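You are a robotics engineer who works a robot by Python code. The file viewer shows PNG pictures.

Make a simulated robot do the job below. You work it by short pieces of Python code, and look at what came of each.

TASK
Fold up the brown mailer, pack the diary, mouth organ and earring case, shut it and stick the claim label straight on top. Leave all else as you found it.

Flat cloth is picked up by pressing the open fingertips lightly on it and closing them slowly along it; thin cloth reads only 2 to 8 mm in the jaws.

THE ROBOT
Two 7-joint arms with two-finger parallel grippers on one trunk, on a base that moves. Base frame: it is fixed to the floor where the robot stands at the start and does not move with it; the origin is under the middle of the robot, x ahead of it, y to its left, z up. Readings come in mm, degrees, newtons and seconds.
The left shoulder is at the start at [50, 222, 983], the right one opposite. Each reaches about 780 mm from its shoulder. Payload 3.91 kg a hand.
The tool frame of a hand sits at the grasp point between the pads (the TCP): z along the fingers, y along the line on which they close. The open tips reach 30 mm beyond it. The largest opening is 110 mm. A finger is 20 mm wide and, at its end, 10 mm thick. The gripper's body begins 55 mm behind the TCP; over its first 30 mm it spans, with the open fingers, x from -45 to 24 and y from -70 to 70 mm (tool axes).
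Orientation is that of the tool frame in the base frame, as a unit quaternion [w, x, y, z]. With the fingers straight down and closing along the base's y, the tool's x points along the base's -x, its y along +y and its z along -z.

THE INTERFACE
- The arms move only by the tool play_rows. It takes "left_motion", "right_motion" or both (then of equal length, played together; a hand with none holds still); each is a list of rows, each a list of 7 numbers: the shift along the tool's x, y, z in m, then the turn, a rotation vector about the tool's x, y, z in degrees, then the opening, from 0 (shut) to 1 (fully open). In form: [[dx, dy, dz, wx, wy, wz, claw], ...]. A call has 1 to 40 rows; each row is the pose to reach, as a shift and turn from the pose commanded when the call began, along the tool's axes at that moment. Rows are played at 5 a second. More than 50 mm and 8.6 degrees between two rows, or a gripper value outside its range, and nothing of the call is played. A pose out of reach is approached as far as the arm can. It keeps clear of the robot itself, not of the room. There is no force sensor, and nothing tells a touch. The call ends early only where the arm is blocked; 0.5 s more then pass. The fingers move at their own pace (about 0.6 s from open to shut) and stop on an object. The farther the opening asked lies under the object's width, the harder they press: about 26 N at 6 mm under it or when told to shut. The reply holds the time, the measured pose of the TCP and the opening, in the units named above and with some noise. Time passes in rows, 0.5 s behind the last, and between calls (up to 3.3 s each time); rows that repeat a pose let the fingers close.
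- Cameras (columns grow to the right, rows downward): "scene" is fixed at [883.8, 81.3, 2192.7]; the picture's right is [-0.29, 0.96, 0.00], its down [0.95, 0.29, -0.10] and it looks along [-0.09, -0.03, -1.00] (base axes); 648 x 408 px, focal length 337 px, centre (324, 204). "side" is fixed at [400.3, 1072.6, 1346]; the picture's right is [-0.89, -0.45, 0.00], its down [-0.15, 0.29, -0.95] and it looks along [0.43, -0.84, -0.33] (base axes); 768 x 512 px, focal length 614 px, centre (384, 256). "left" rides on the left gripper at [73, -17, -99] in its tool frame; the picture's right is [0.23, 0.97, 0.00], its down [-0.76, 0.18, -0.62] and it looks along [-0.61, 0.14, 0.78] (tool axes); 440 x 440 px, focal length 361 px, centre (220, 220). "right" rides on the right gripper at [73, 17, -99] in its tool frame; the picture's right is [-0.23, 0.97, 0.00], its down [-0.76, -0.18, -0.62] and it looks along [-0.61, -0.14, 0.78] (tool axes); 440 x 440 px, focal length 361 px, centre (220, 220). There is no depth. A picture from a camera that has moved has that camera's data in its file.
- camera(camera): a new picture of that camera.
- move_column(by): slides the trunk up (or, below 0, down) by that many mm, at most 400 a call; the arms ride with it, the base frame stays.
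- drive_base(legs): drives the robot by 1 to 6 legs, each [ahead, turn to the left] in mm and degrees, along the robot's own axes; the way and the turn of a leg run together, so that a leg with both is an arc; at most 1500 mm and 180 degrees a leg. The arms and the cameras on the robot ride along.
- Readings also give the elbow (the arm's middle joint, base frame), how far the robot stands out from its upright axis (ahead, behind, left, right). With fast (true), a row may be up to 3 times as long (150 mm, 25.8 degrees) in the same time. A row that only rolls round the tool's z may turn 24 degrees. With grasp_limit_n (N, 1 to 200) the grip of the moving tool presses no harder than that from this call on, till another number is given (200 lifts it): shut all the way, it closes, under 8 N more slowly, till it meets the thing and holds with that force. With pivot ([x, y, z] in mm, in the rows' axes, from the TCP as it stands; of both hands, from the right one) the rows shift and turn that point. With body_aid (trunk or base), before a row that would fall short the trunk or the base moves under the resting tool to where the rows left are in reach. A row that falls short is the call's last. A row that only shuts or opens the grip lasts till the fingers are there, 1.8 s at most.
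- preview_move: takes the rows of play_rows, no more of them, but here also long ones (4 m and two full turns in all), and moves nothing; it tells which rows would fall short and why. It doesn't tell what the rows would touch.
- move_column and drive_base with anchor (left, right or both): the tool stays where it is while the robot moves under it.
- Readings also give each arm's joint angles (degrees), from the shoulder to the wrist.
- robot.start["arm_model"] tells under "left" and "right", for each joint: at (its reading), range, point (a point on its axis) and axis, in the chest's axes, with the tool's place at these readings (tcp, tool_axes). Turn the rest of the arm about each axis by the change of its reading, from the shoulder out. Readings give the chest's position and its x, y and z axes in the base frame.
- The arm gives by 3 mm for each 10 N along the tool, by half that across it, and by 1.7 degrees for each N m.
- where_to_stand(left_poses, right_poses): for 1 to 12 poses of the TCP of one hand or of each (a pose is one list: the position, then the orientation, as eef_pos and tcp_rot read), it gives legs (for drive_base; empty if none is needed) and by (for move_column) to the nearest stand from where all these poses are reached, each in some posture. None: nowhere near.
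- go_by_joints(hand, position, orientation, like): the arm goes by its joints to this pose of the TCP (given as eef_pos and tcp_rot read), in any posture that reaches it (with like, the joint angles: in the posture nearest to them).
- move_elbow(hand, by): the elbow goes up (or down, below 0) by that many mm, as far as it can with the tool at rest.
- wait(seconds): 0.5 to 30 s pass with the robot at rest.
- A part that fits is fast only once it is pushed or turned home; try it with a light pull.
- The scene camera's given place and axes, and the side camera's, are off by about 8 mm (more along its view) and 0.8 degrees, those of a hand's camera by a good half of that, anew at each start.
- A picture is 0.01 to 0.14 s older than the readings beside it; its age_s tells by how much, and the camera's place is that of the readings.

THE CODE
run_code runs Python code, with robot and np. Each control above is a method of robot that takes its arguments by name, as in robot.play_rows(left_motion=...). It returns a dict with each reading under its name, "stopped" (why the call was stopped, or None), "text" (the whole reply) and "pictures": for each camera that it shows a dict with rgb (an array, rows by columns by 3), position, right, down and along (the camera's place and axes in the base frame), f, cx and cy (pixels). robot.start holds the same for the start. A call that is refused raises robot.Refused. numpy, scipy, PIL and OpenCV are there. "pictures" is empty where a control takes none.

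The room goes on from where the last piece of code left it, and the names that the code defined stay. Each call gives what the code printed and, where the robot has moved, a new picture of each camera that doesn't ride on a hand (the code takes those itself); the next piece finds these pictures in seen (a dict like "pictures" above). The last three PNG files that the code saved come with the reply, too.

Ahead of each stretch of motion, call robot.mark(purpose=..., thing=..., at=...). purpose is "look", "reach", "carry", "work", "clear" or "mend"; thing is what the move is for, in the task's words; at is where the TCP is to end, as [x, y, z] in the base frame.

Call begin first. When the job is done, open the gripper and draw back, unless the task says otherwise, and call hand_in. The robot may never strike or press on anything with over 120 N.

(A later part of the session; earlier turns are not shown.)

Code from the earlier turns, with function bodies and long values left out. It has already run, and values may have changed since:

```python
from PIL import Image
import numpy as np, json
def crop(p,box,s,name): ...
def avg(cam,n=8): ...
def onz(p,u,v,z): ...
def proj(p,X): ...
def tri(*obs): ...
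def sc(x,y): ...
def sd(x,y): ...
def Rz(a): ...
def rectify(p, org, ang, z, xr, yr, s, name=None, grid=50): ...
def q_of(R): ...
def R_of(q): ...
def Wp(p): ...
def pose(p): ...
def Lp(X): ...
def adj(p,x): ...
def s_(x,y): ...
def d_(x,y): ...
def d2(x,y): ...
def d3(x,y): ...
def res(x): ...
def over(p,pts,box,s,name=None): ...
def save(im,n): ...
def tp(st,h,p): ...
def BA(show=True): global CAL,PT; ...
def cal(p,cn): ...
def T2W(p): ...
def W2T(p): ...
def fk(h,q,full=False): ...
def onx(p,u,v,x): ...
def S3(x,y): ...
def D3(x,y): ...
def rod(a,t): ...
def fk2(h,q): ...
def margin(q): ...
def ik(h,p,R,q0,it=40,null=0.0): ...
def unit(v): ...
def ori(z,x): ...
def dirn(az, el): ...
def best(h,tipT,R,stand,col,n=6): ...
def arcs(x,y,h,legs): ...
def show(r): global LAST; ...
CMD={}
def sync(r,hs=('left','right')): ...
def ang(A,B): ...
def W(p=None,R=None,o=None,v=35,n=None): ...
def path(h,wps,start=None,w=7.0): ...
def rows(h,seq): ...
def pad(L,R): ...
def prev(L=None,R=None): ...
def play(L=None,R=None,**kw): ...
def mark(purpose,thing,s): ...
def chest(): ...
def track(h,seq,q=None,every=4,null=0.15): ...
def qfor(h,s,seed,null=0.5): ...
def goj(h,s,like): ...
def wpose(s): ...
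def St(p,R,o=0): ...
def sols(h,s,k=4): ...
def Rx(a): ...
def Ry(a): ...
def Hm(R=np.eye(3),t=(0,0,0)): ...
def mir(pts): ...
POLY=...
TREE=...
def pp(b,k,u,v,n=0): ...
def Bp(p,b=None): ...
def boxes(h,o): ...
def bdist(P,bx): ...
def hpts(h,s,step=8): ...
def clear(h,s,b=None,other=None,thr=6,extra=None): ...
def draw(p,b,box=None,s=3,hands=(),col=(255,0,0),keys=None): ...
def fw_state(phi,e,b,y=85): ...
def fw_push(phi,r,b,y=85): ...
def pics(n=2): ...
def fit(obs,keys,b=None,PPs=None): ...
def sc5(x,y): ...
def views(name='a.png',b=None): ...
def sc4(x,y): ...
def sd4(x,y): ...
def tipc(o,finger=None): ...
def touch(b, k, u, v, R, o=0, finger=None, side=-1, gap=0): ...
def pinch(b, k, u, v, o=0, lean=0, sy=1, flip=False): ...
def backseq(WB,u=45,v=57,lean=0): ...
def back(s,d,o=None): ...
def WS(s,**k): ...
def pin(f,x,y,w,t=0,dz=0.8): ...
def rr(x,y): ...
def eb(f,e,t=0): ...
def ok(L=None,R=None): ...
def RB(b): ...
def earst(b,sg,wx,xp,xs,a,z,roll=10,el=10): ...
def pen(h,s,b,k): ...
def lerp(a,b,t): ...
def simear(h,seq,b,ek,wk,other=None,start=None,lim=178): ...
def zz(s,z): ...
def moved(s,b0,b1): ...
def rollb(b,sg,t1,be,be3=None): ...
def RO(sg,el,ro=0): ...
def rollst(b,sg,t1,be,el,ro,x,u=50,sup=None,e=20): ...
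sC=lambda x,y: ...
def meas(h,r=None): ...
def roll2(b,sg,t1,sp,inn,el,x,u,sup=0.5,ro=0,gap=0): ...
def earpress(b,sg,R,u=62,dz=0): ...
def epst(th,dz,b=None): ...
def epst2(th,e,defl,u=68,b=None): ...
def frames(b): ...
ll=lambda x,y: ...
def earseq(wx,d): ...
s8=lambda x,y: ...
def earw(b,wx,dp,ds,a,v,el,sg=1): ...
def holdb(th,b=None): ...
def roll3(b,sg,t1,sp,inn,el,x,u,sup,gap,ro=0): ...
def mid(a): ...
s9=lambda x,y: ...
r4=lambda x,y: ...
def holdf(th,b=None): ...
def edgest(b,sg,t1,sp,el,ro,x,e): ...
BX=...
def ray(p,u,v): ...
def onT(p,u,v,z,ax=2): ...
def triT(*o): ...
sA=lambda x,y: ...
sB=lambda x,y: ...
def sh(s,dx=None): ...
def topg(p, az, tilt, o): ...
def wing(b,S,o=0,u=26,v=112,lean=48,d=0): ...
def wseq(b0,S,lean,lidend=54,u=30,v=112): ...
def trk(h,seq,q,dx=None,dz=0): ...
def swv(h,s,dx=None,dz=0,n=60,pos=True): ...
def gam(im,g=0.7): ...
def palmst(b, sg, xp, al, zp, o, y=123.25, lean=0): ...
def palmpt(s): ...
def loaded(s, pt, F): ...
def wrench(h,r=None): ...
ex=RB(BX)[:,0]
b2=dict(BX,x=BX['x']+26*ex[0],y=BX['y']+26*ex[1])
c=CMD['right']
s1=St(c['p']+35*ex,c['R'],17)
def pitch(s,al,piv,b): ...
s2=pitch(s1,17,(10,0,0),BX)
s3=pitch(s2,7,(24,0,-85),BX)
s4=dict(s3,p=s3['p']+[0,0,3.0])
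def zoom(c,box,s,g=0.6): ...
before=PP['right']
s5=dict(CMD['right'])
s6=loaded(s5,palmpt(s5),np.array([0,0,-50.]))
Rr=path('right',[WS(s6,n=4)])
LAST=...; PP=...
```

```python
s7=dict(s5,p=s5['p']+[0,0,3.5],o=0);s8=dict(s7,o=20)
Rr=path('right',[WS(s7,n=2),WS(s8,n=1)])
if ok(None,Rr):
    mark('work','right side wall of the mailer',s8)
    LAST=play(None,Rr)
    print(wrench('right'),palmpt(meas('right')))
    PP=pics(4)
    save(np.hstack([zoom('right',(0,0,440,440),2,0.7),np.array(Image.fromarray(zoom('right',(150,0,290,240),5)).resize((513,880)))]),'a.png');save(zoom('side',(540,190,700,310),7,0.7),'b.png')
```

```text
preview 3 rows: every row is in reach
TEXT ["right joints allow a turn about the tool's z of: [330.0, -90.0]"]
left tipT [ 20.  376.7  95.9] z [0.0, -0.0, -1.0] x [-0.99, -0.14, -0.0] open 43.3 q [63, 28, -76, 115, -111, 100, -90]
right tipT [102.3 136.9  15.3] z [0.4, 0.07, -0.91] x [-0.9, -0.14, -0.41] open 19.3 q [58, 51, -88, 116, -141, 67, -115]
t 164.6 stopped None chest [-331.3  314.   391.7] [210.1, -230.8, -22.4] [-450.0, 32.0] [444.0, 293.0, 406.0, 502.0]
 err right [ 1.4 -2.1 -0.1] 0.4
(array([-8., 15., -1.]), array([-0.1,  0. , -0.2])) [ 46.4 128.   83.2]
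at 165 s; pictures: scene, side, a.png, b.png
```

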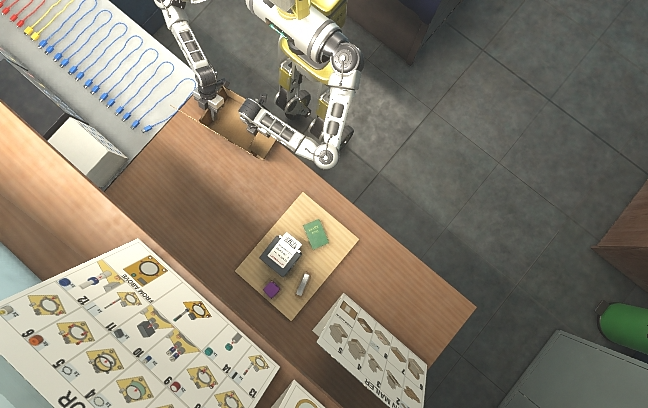

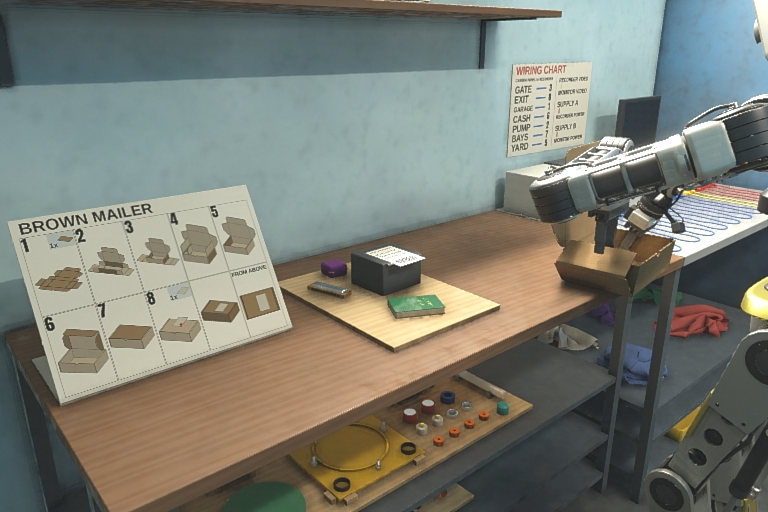

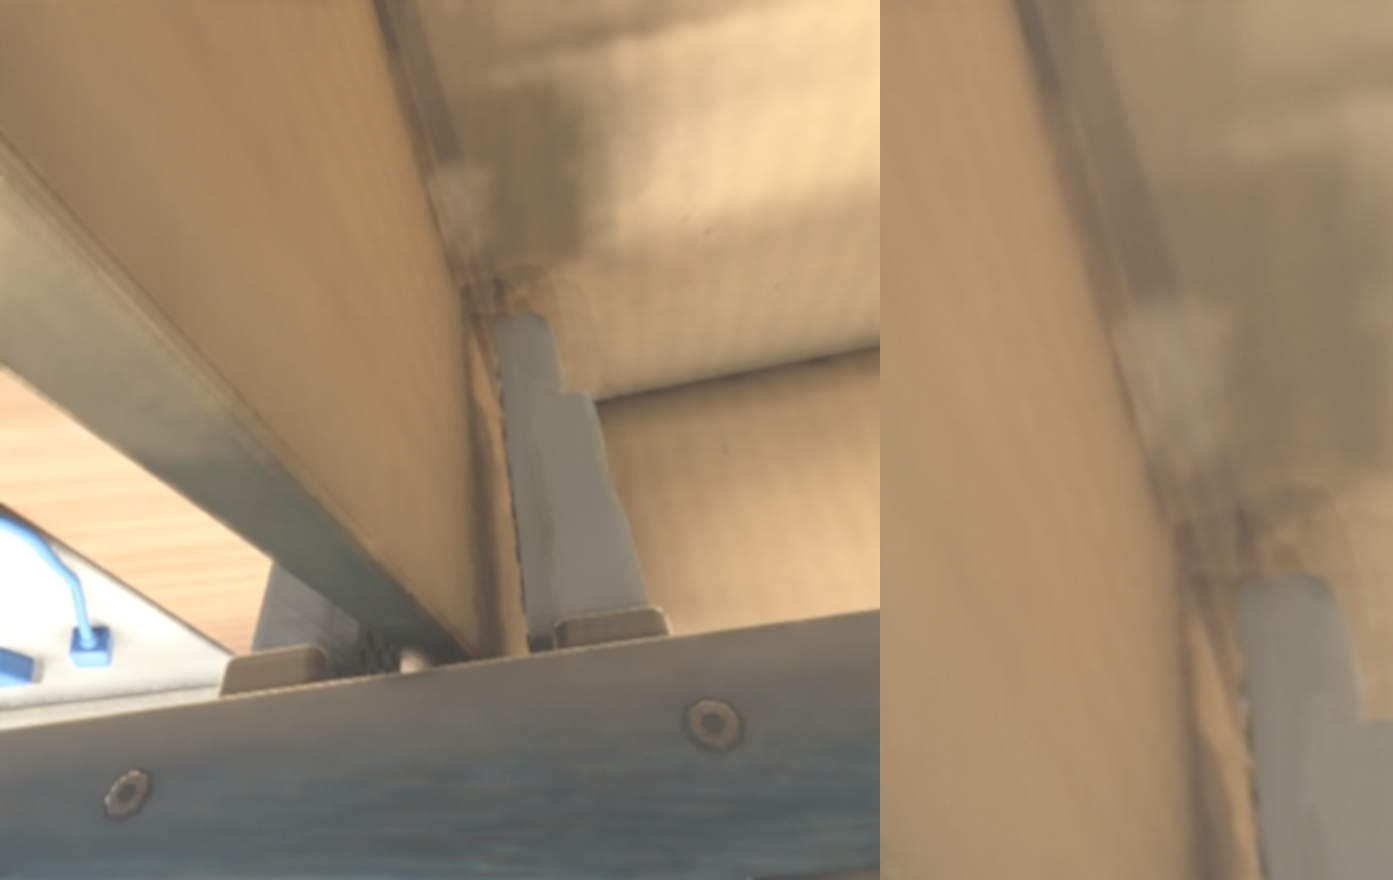

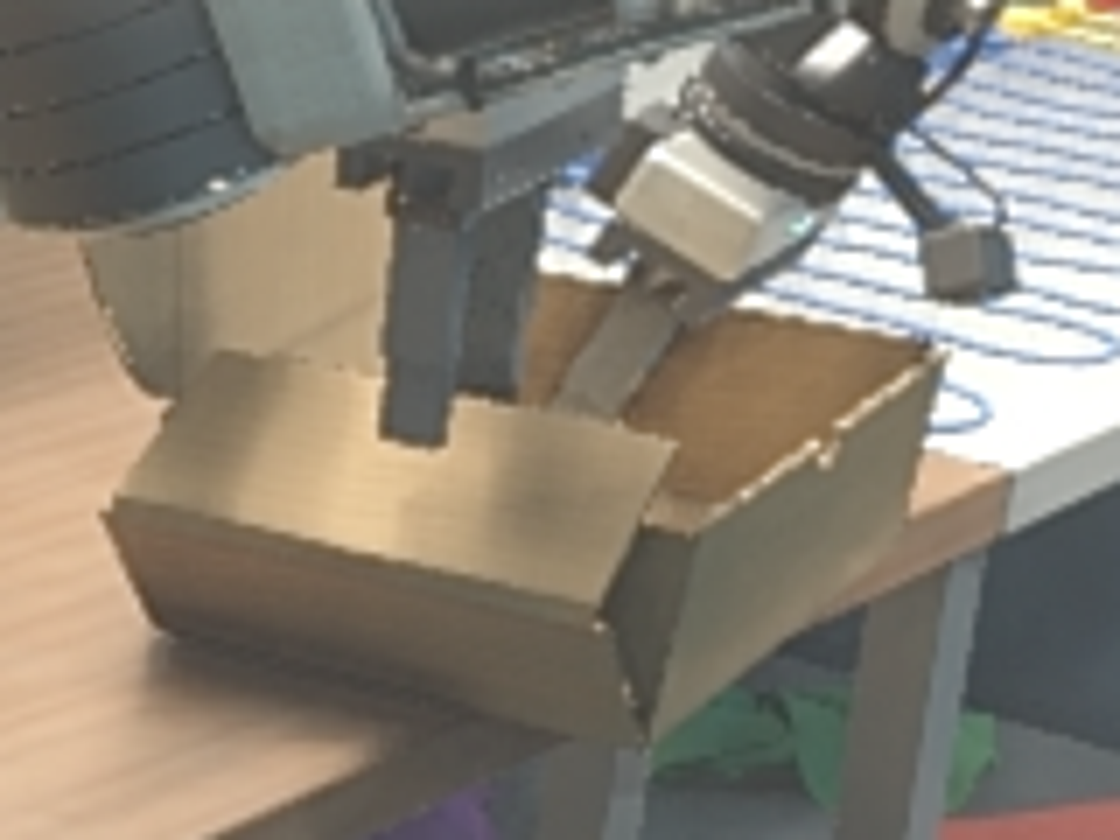

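```python
PP=pics(4)
b3=dict(b2,outL=55,spL=50,inL=55)
save(np.hstack([draw(PP['left'],None,s=2),draw(PP['right'],None,s=2)]),'a.png')
save(np.hstack([draw(PP['scene'],None,(160,70,290,180),7),draw(PP['side'],None,(540,190,670,300),7)]),'b.png')
print(POLY['inL'],POLY['outL'],TREE)
```

```text
[(0, 79), (73.5, 76.5), (73.5, -76.5), (0, -79)] [(0, 82.5), (75, 82.5), (75, -82.5), (0, -82.5)] {'front': ('base', (-82, 0), 180), 'back': ('base', (82, 0), 0), 'lid': ('back', (75.5, 0), 0), 'flap': ('lid', (159, 0), 0), 'eFL': ('front', (0, -123.5), -90), 'eFR': ('front', (0, 123.5), 90), 'eBL': ('back', (0, 123.5), 90), 'eBR': ('back', (0, -123.5), -90), 'wL': ('lid', (0, 114.5), 90), 'wR': ('lid', (0, -114.5), -90), 'outL': ('base', (0, 126.5), 90), 'spL': ('outL', (75, 0), 0), 'inL': ('spL', (6.5, 0), 0), 'outR': ('base', (0, -126.5), -90), 'spR': ('outR', (75, 0), 0), 'inR': ('spR', (6.5, 0), 0)}
at 165 s; pictures: a.png, b.png
```

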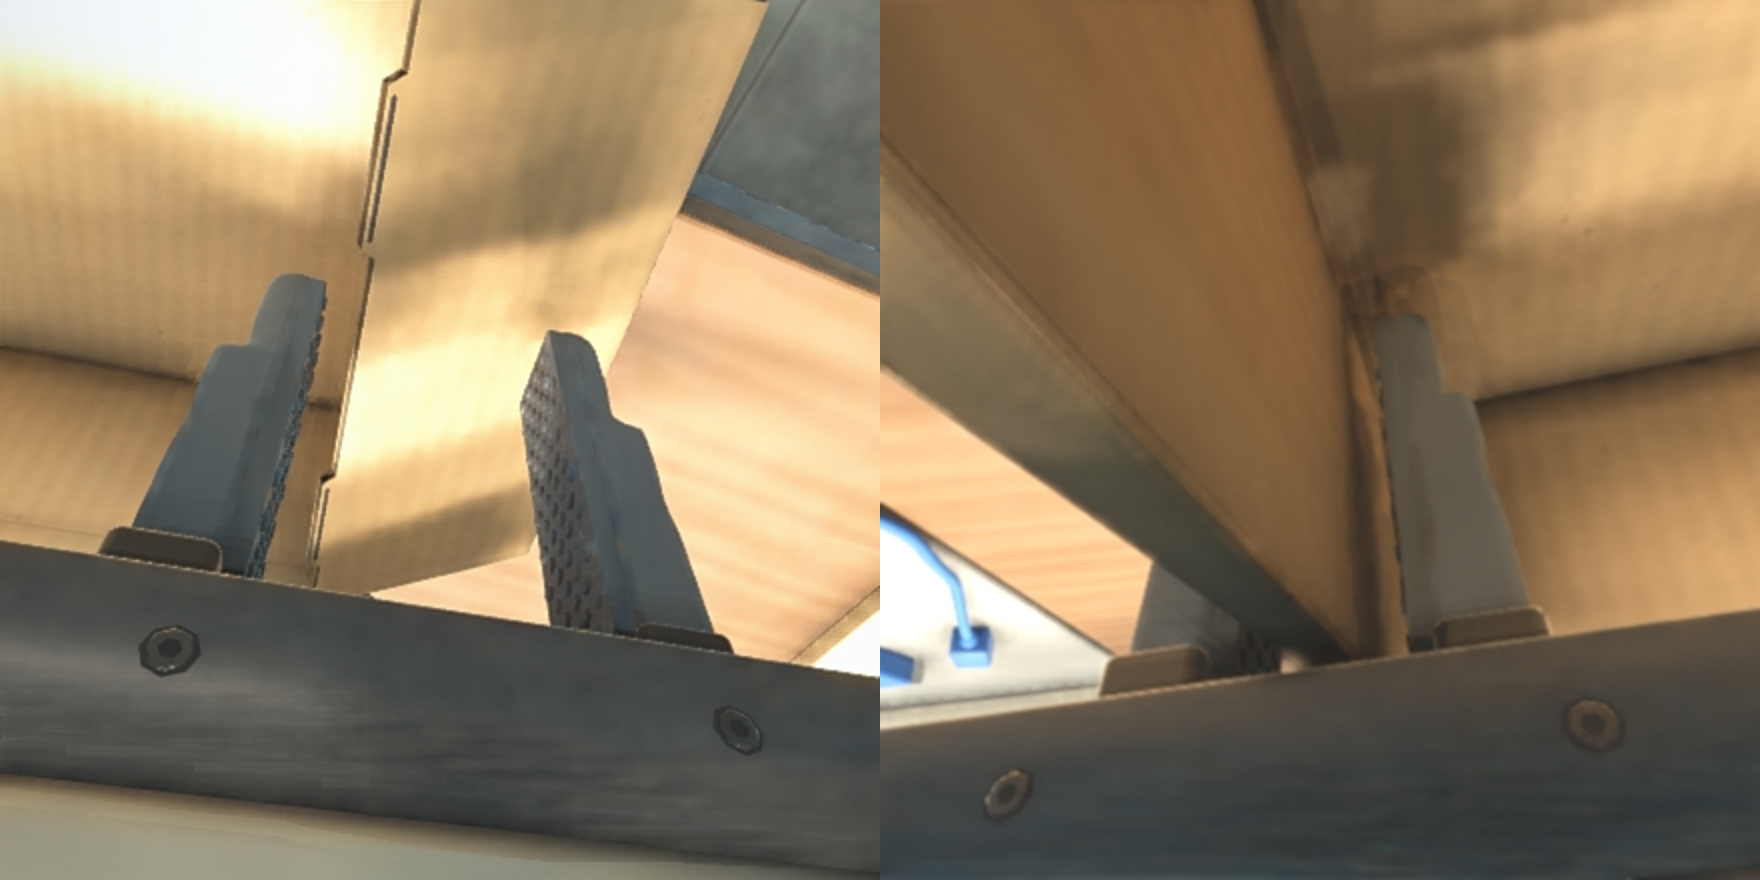

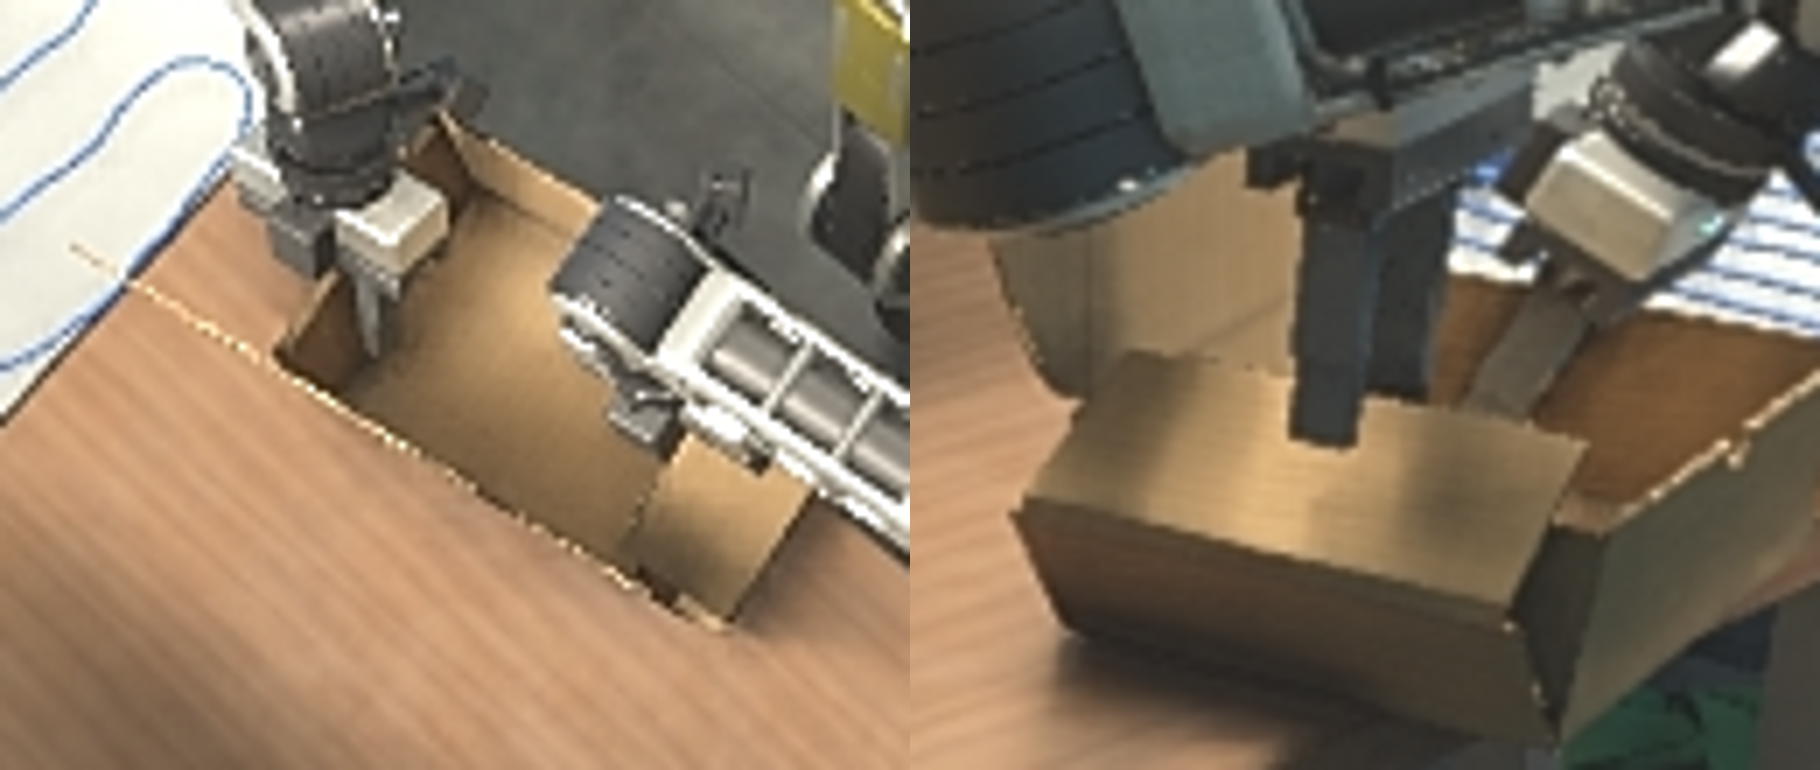

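```python
s7_=lambda x,y:(540+(x-910)/7,190+y/7);c7_=lambda x,y:(160+x/7,70+y/7)
obs=[('side','inL',73.5,-76.5,*s7_(1125,352)),('side','inL',73.5,76.5,*s7_(1587,440)),('side','inL',0,-79,*s7_(1025,497)),('side','inL',0,79,*s7_(1507,608)),
('side','outL',75,-82.5,*s7_(1010,512)),('side','outL',75,82.5,*s7_(1520,627)),('side','outL',0,-82.5,*s7_(1065,628)),('side','outL',0,82.5,*s7_(1555,742)),('side','front',75,-123.5,*s7_(1600,537)),
('left','inL',73.5,60.5,202.5,35),('left','inL',73.5,27,185,128.5),('left','inL',73.5,-27,167.5,237.5),('left','inL',0,-79,265,276.5),
('scene','front',75,123.5,*c7_(443,115)),('scene','outR',75,82.5,*c7_(280,357)),('scene','inL',0,-79,*c7_(728,622))]
b4=fit(obs,['x','y','yaw','outL','inL','front'],b3)
b4['back']=b4['front']
views(b=b4)
m=meas('right');Bi=np.linalg.inv(frames(b4)['base']);print((Bi@[*m['p'],1])[:3],(Bi@[*palmpt(m),1])[:3],(Bi@[*meas('left')['p'],1])[:3])
```

```text
{'x': 51.7, 'y': 253.2, 'yaw': 9.4, 'outL': 47.2, 'inL': 55.6, 'front': 84.1} res [-0.  -0.1  0.2  0.7 -0.4 -0.5 -0.  -0.6 -0.  -0.7 -0.7 -0.6 -0.3 -1.  -0.4 -0.2  0.9 -2.   0.  -1.4  0.6  1.   0.2 -0.3 -0.2  0.8 -0.9  0.  -1.4  0.3 -0.7
  0.5]
[  31.  -123.    11.7] [ -25.5 -122.7   79.6] [-11.2 127.   92.3]
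at 165 s; pictures: a.png, b.png
```

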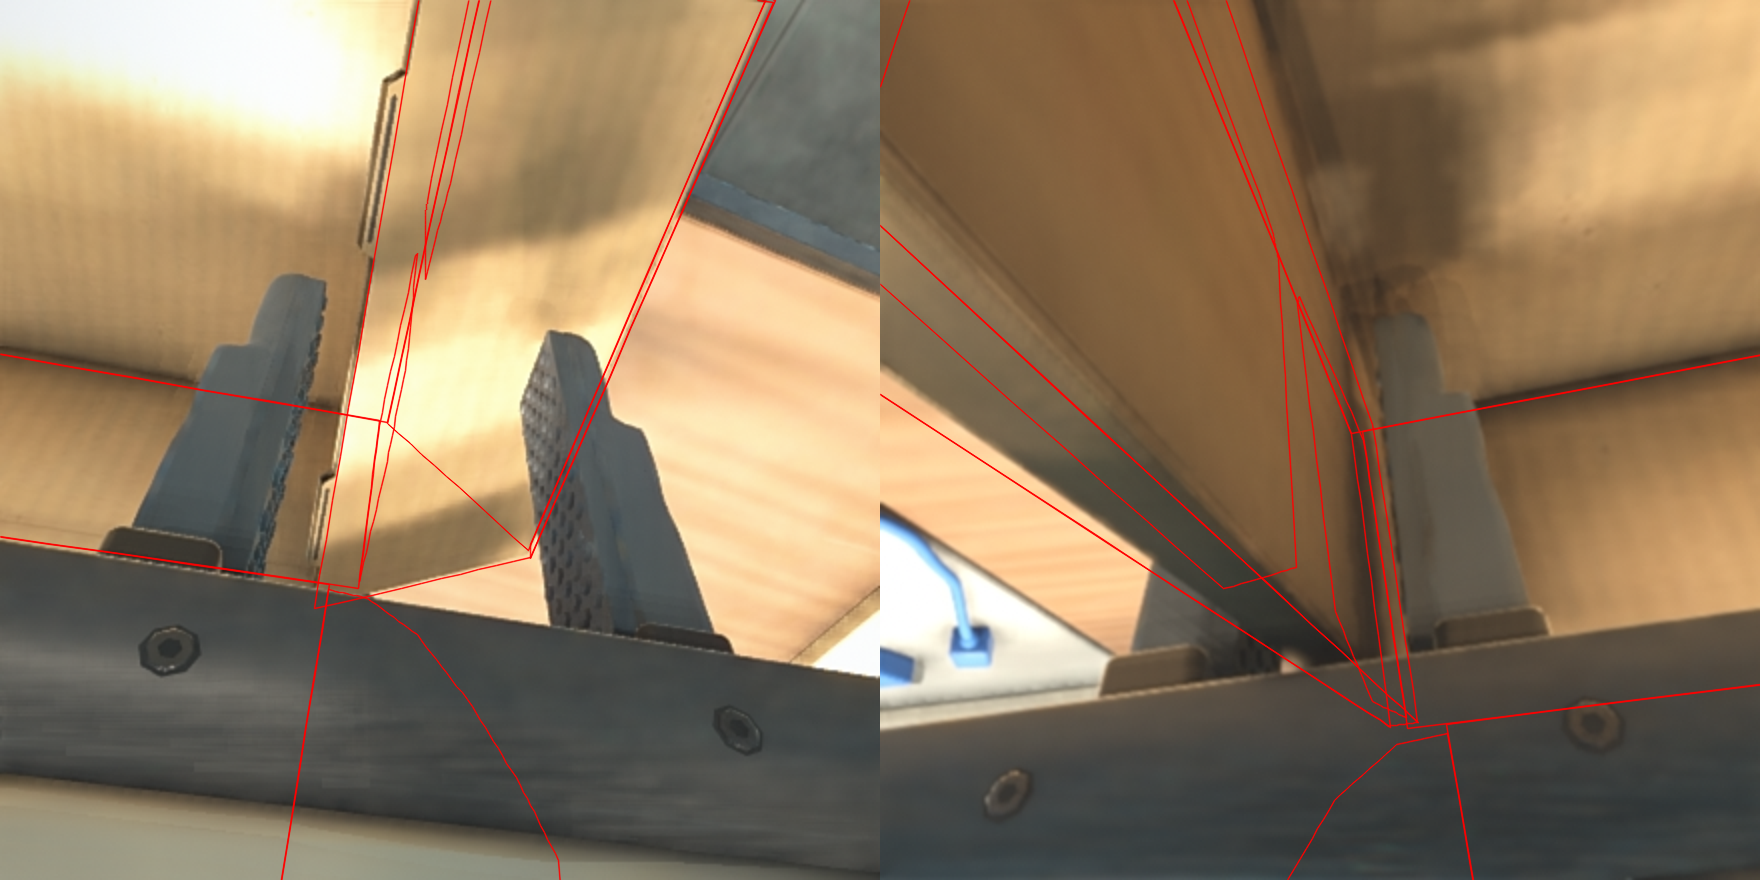

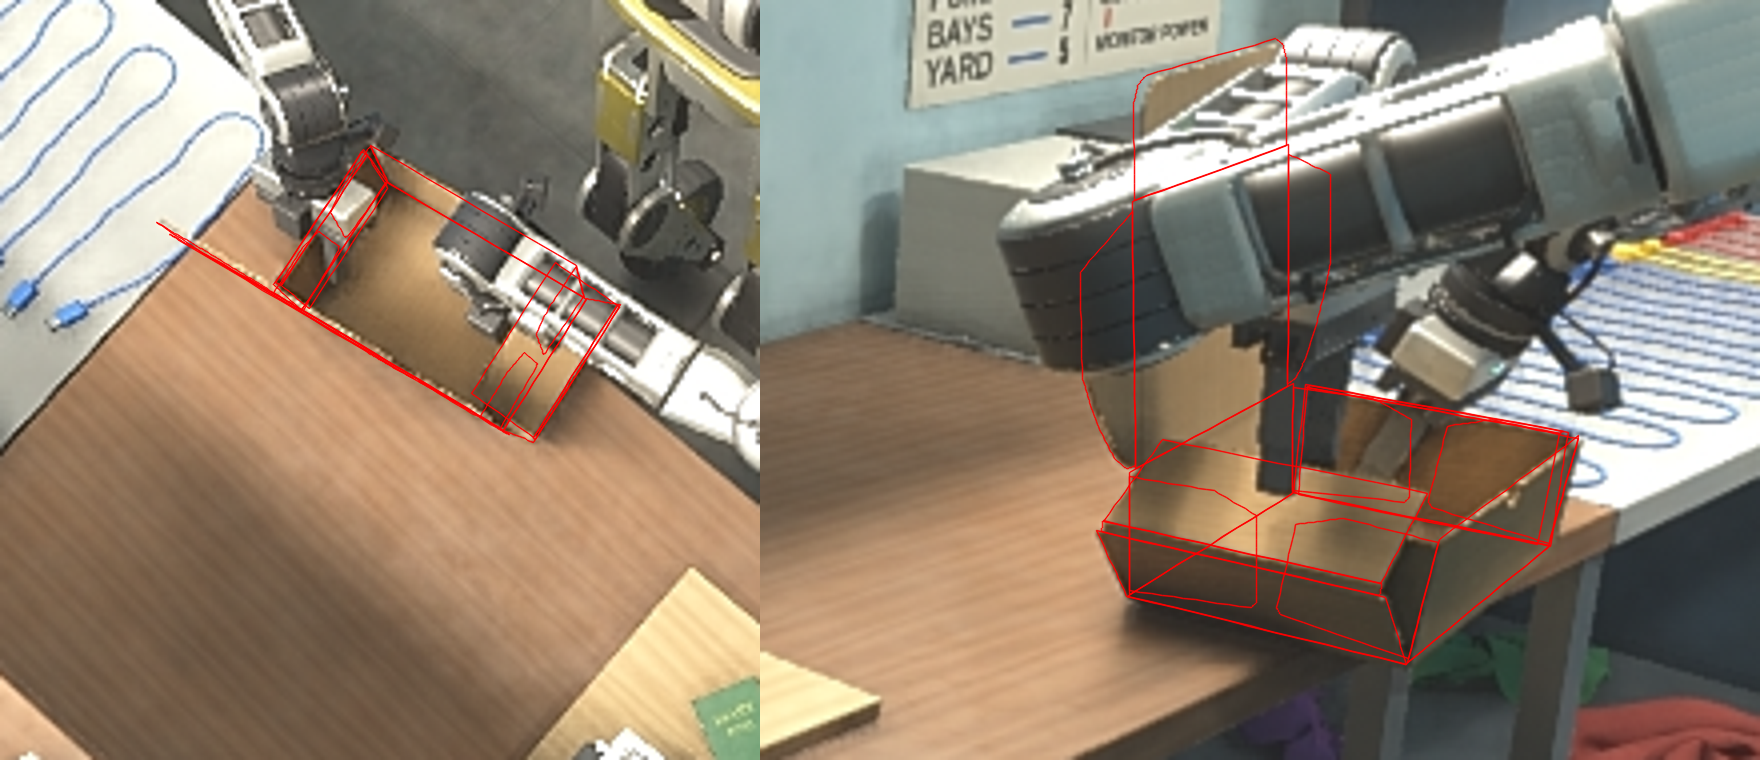

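```python
BX=dict(b4,yaw=9.0,y=252.7)
def roll4(b,sg,t1,sp,inn,el,al,x,u,sup=0.5,gap=0):
    S='L' if sg>0 else 'R';bb=rollb(b,sg,t1,sp,inn);R=RB(b)@Ry(-al)@RO(sg,el,0);fi=-sg;M=frames(bb)['out'+S];Mi=np.linalg.inv(M)
    for o in np.arange(110,-1,-0.5):
        s=touch(bb,'in'+S,u,-sg*x,R,o,fi,gap=gap)
        g=np.array([[a,-fi*o/2,-c] for a in(-10,10) for c in np.arange(0,84,1.5)]);Q=(s['p']+g@R.T)@Mi[:3,:3].T+Mi[:3,3]
        Q=Q[Q[:,0]<76]
        if len(Q)==0: continue
        if (-Q[:,2]).min()<=1.1+sup: break
    s['ov']=76-Q[:,0].min() if len(Q) else -1
    return s,bb
KEY=[(47.2,50,55.6,42,4,10,42,5,7),(55,50,55.6,45,6,11,42,0.5,1),(72,54,54,52,10,13,42,0.5,0),(88,62,50,62,14,16,43,0.5,0),(90,72,55,72,18,20,47,0.5,0),(90,82,64,82,22,25,53,0.5,0),(90,88,76,90,24,30,59,0.8,0)]
KS=[]
for k in KEY:
    s,bb=roll4(BX,1,*k);KS.append(s);Bi=np.linalg.inv(frames(BX)['base'])
    print(k[:3],(Bi@[*s['p'],1])[:3],s['o'],round(s['ov']),'palm',(Bi@[*palmpt(s),1])[:3],clear('left',s,bb,CMD['right'],thr=4))
fL=palmst(BX,1,-25,24,83,20);print(fL['p'],(Bi@[*fL['p'],1])[:3],clear('left',dict(fL,o=9),rollb(BX,1,90,90,90),CMD['right'],thr=5))
mid=lerp(CMD['left'],KS[0],0.55) if False else None
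```

```text
(47.2, 50, 55.6) [ 11.5 162.8  67.4] 51.5 5 palm [-16.4 226.  122.5] 
(55, 50, 55.6) [ 13.  148.   66.9] 46.0 14 palm [-17.2 208.1 124.1] tip+/outL:2 tip+/spL:3 tip-/inL:2
(72, 54, 54) [ 16.  125.4  64.1] 48.5 25 palm [-19.3 177.7 125.9] tip+/outL:2 tip-/inL:1
(88, 62, 50) [ 19.3 106.7  55.1] 51.5 35 palm [-22.1 146.6 122.1] tip+/outL:1 tip-/inL:2
(90, 72, 55) [ 22.7 105.1  45.2] 48.0 41 palm [-25.1 131.4 114.6] tip+/outL:2 tip-/inL:2
(90, 82, 64) [ 26.3 108.4  32. ] 39.5 50 palm [-27.5 120.2 101.1] tip+/outL:1 tip-/inL:2
(90, 88, 76) [ 30.1 115.1  19.7] 26.0 60 palm [-26.4 115.1  87.6] tip+/outL:2 fin+/outL:2 fin+/spL:2 tip-/inL:1
[ 63.5 379.4  15.1] [ 31.5 123.2  11.5] tip+/eBL:4 tip-/eBL:5 fin+/eBL:4 fin-/eBL:5 tip+/outL:1 fin+/outL:1 body/outL:5 fin+/spL:1 fin-/spL:1 body/spL:4 tip-/inL:1 fin-/inL:1 body/inL:4
at 165 s; pictures: none, as the robot has not moved
```

```python
KEY=[(47.2,50,55.6,40,3,10,47,4,5),(57,50,55.6,44,6,11,47,0.5,1),(73,54,54,52,10,13,47,0.5,0),(88,62,50,62,14,16,47,0.5,0),(90,72,55,72,18,20,49,0.5,0),(90,82,64,82,22,25,54,0.5,0),(90,88,76,90,24,30,60,0.8,0)]
KS=[];BB=[]
for k in KEY:
    s,bb=roll4(BX,1,*k);KS.append(s);BB.append(bb)
    print(k[:3],(Bi@[*s['p'],1])[:3],s['o'],round(s['ov']),clear('left',s,bb,CMD['right'],thr=4))
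w1=St(Bp((-8,138,108)),RB(BX)@RO(1,81,0),46)
w2=St(Bp((0,178,100)),RB(BX)@RO(1,56,0),58)
w3=back(KS[0],14,KS[0]['o']+4);w3['p']=w3['p']+[0,0,3]
La=path('left',[WS(w1,n=2),WS(w2,n=3),WS(w3,n=2),WS(KS[0],n=2)])
for s in La: print((Bi@[*s['p'],1])[:3],round(s['o']),clear('left',s,BX,CMD['right'],thr=8))
Lall=path('left',[WS(w1,n=2),WS(w2,n=3),WS(w3,n=2),WS(KS[0],n=2),WS(KS[1],n=1),WS(KS[2],n=2),WS(KS[3],n=2),WS(KS[4],n=2),WS(KS[5],n=2),WS(KS[6],n=2),WS(fL,n=1)])
print(len(Lall),ok(Lall))
```

```text
(47.2, 50, 55.6) [ 11.2 157.6  66. ] 54.5 10 
(57, 50, 55.6) [ 13.2 141.8  66.3] 51.5 19 tip+/outL:2 tip-/inL:2
(73, 54, 54) [ 16.3 121.1  62. ] 54.0 29 tip+/outL:1 tip-/inL:1
(88, 62, 50) [ 19.6 104.7  52.9] 55.5 38 tip+/outL:1 tip-/inL:1
(90, 72, 55) [ 22.7 104.2  43.7] 49.5 43 tip+/outL:1 tip-/inL:2
(90, 82, 64) [ 26.3 108.   31.1] 40.0 51 tip+/outL:1 tip-/inL:1
(90, 88, 76) [ 30.1 115.1  18.7] 26.5 61 tip+/outL:2 fin+/outL:2 fin+/spL:2 tip-/inL:2
[ -9.8 131.1 102.9] 45 
[ -8. 138. 108.] 46 
[ -5.3 151.8 106.9] 50 
[ -3.7 160.6 105.5] 52 
[ -2.1 169.4 104.1] 54 
[ -1.1 173.7 102. ] 56 
[  0. 178. 100.] 58 
[  2.7 176.2  94.9] 58 
[  5.4 174.3  89.8] 58 
[ 10.8 168.4  78. ] 58 
[ 11.5 163.3  71. ] 56 tip+/outL:7 tip+/spL:7
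[ 11.2 157.6  66. ] 54 tip+/outL:5 tip+/spL:6 tip-/inL:6
preview 24 rows: every row is in reach
24 True
at 165 s; pictures: scene, side
```

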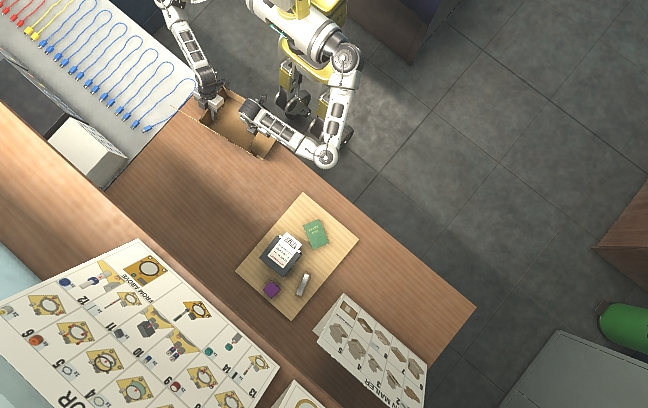

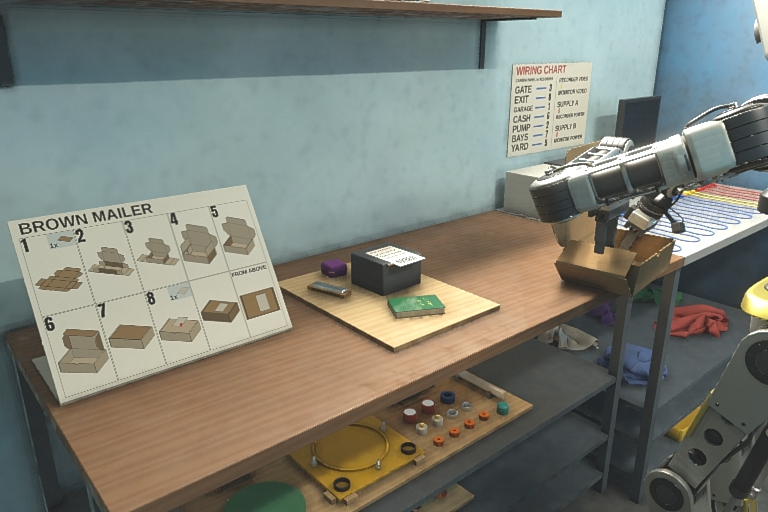

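```python
for i in range(4): KS[i]['o']=54.
w1['o']=54.;w2['o']=54.;w3['o']=54.
La=path('left',[WS(w1,n=2),WS(w2,n=3),WS(w3,n=2),WS(KS[0],n=2),WS(KS[1],n=1),WS(KS[2],n=2),WS(KS[3],n=2)])
for s in La[:12]: s['o']=54.
print([clear('left',s,BX,CMD['right'],thr=4) for s in La[:12]])
Rr=[dict(CMD['right'],o=0)]*len(La)
if ok(La,Rr):
    mark('mend','left side wall of the mailer',KS[3])
    LAST=play(La,Rr,grasp_limit_n=200)
    PP=pics(3);views(b=BB[3])
```

```text
['', '', '', '', '', '', '', '', '', '', '', '']
preview 17 rows: every row is in reach
TEXT ["left joints allow a turn about the tool's z of: [140.0, -230.0]", "right joints allow a turn about the tool's z of: [330.0, -90.0]"]
left tipT [ 53.3 359.6  58.2] z [0.28, -0.43, -0.86] x [-0.96, -0.15, -0.24] open 53.9 q [42, 42, -68, 122, -134, 67, -102]
right tipT [102.1 136.4  15.3] z [0.4, 0.07, -0.91] x [-0.9, -0.14, -0.41] open 9.1 q [58, 51, -88, 116, -141, 67, -114]
t 168.4 stopped None chest [-331.6  313.8  391.8] [210.1, -230.8, -22.4] [-450.0, 32.0] [443.0, 293.0, 475.0, 502.0]
 err left [-1.4  0.4  1.7] 0.2
 err right [ 1.1 -2.6 -0.1] 0.5
at 168 s; pictures: scene, side, a.png, b.png
```

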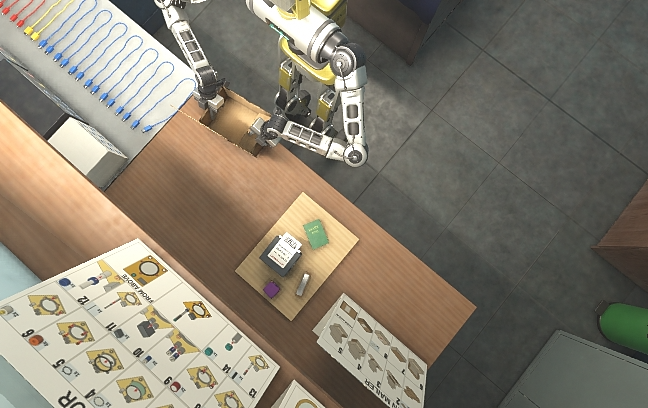

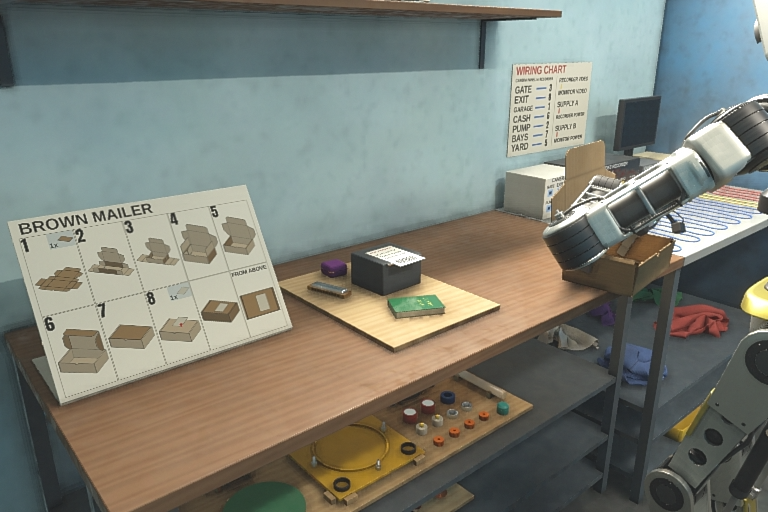

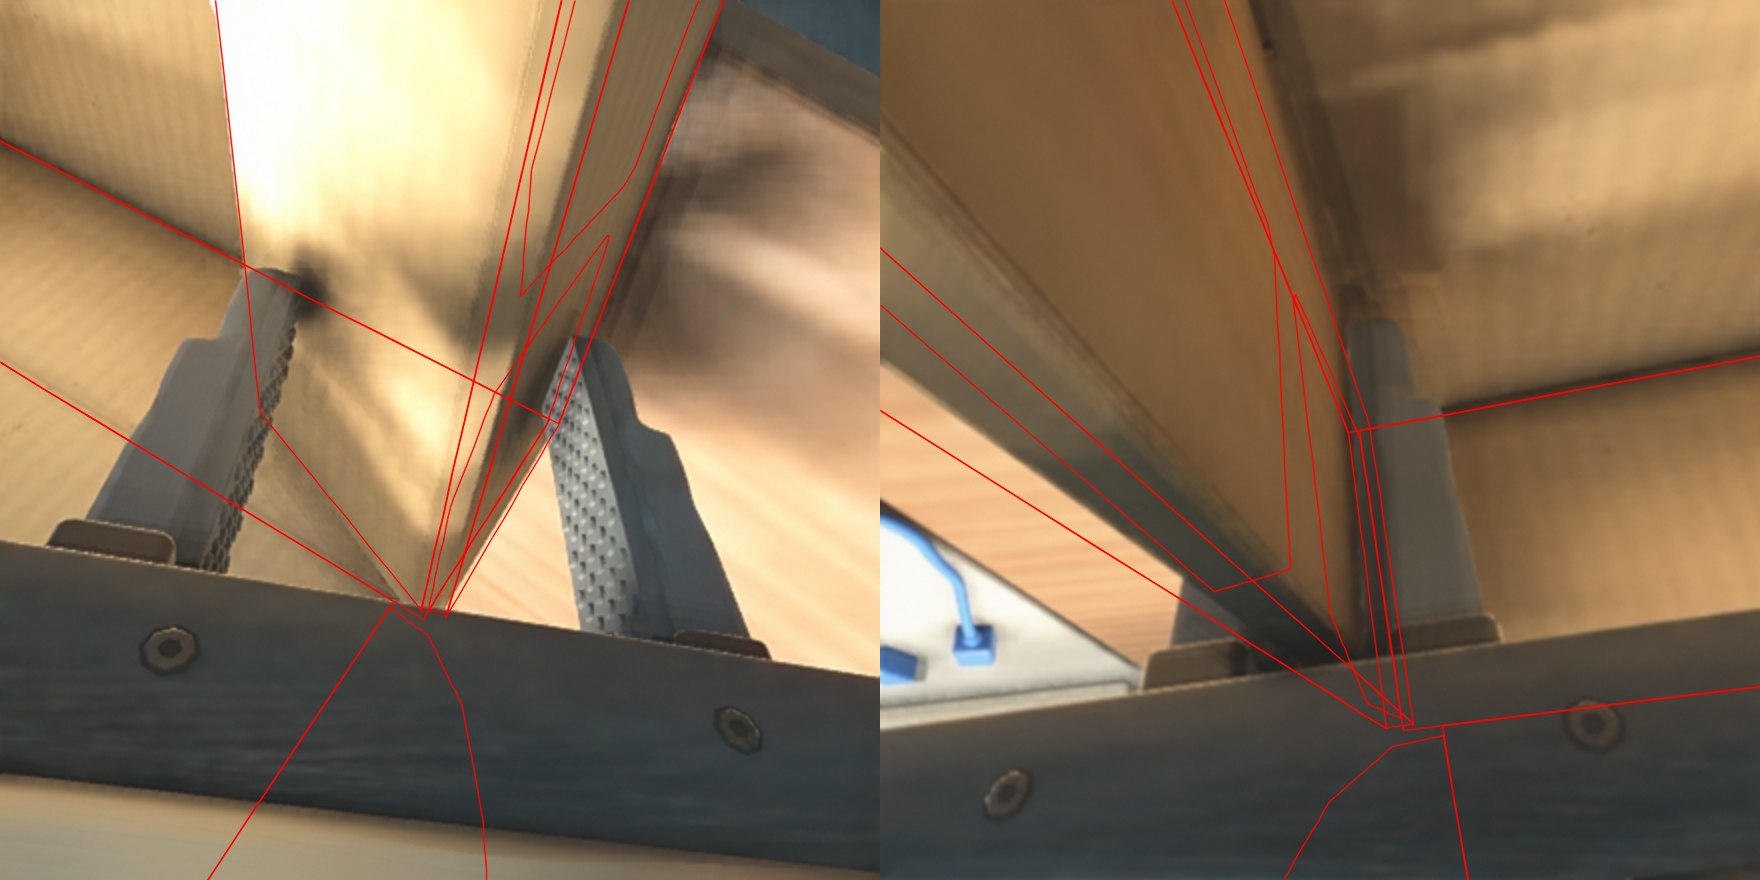

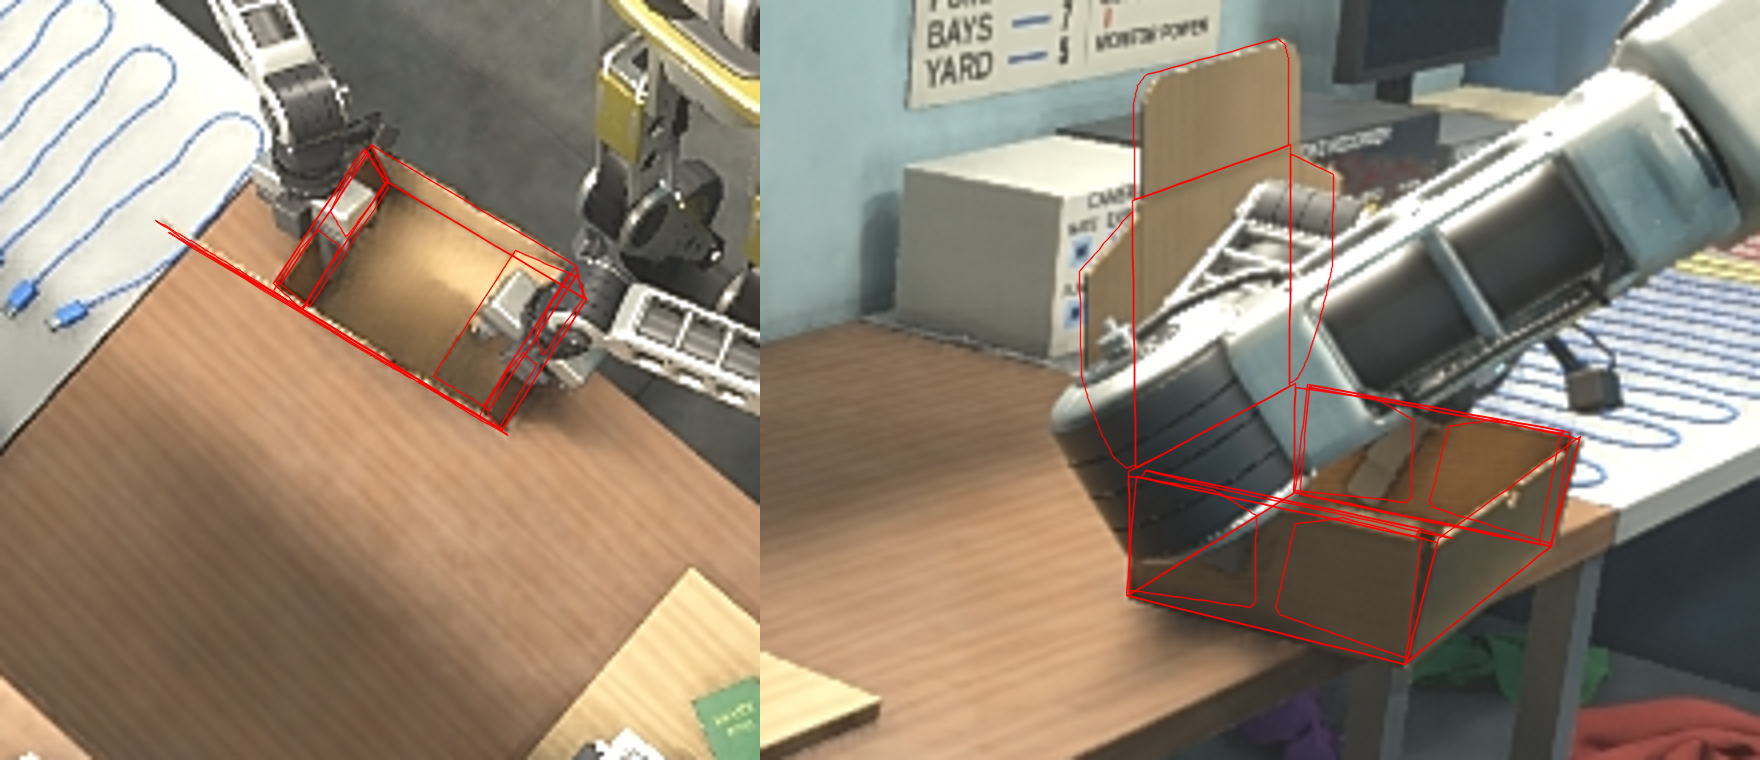

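```python
fL=palmst(BX,1,-25,24,82,19,y=122.5)
La=path('left',[WS(KS[4],n=2),WS(KS[5],n=2),WS(KS[6],n=2),WS(fL,n=1)])
if ok(La):
    mark('work','left side wall of the mailer',fL)
    LAST=play(La+[dict(fL,o=0)],None,grasp_limit_n=14)
    print(wrench('left'),palmpt(meas('left')))
    PP=pics(3);views(b=rollb(BX,1,90,90,90))
```

```text
preview 7 rows: every row is in reach
TEXT ["left joints allow a turn about the tool's z of: [130.0, -270.0]"]
left tipT [ 61.8 380.8  15.4] z [0.4, 0.06, -0.91] x [-0.9, -0.14, -0.41] open 9.2 q [50, 27, -84, 114, -151, 94, -88]
right tipT [102.7 137.4  16. ] z [0.41, 0.06, -0.91] x [-0.9, -0.13, -0.41] open 9.1 q [59, 51, -90, 116, -141, 66, -113]
t 171.3 stopped None chest [-329.9  313.9  390.3] [210.1, -230.8, -22.4] [-450.0, 32.0] [443.0, 293.0, 396.0, 501.0]
 err left [-1.9  2.2  1.3] 0.3
(array([ 10., -16.,  -3.]), array([ 0.1, -0. ,  0.2])) [  6.  372.4  83.3]
at 171 s; pictures: scene, side, a.png, b.png
```

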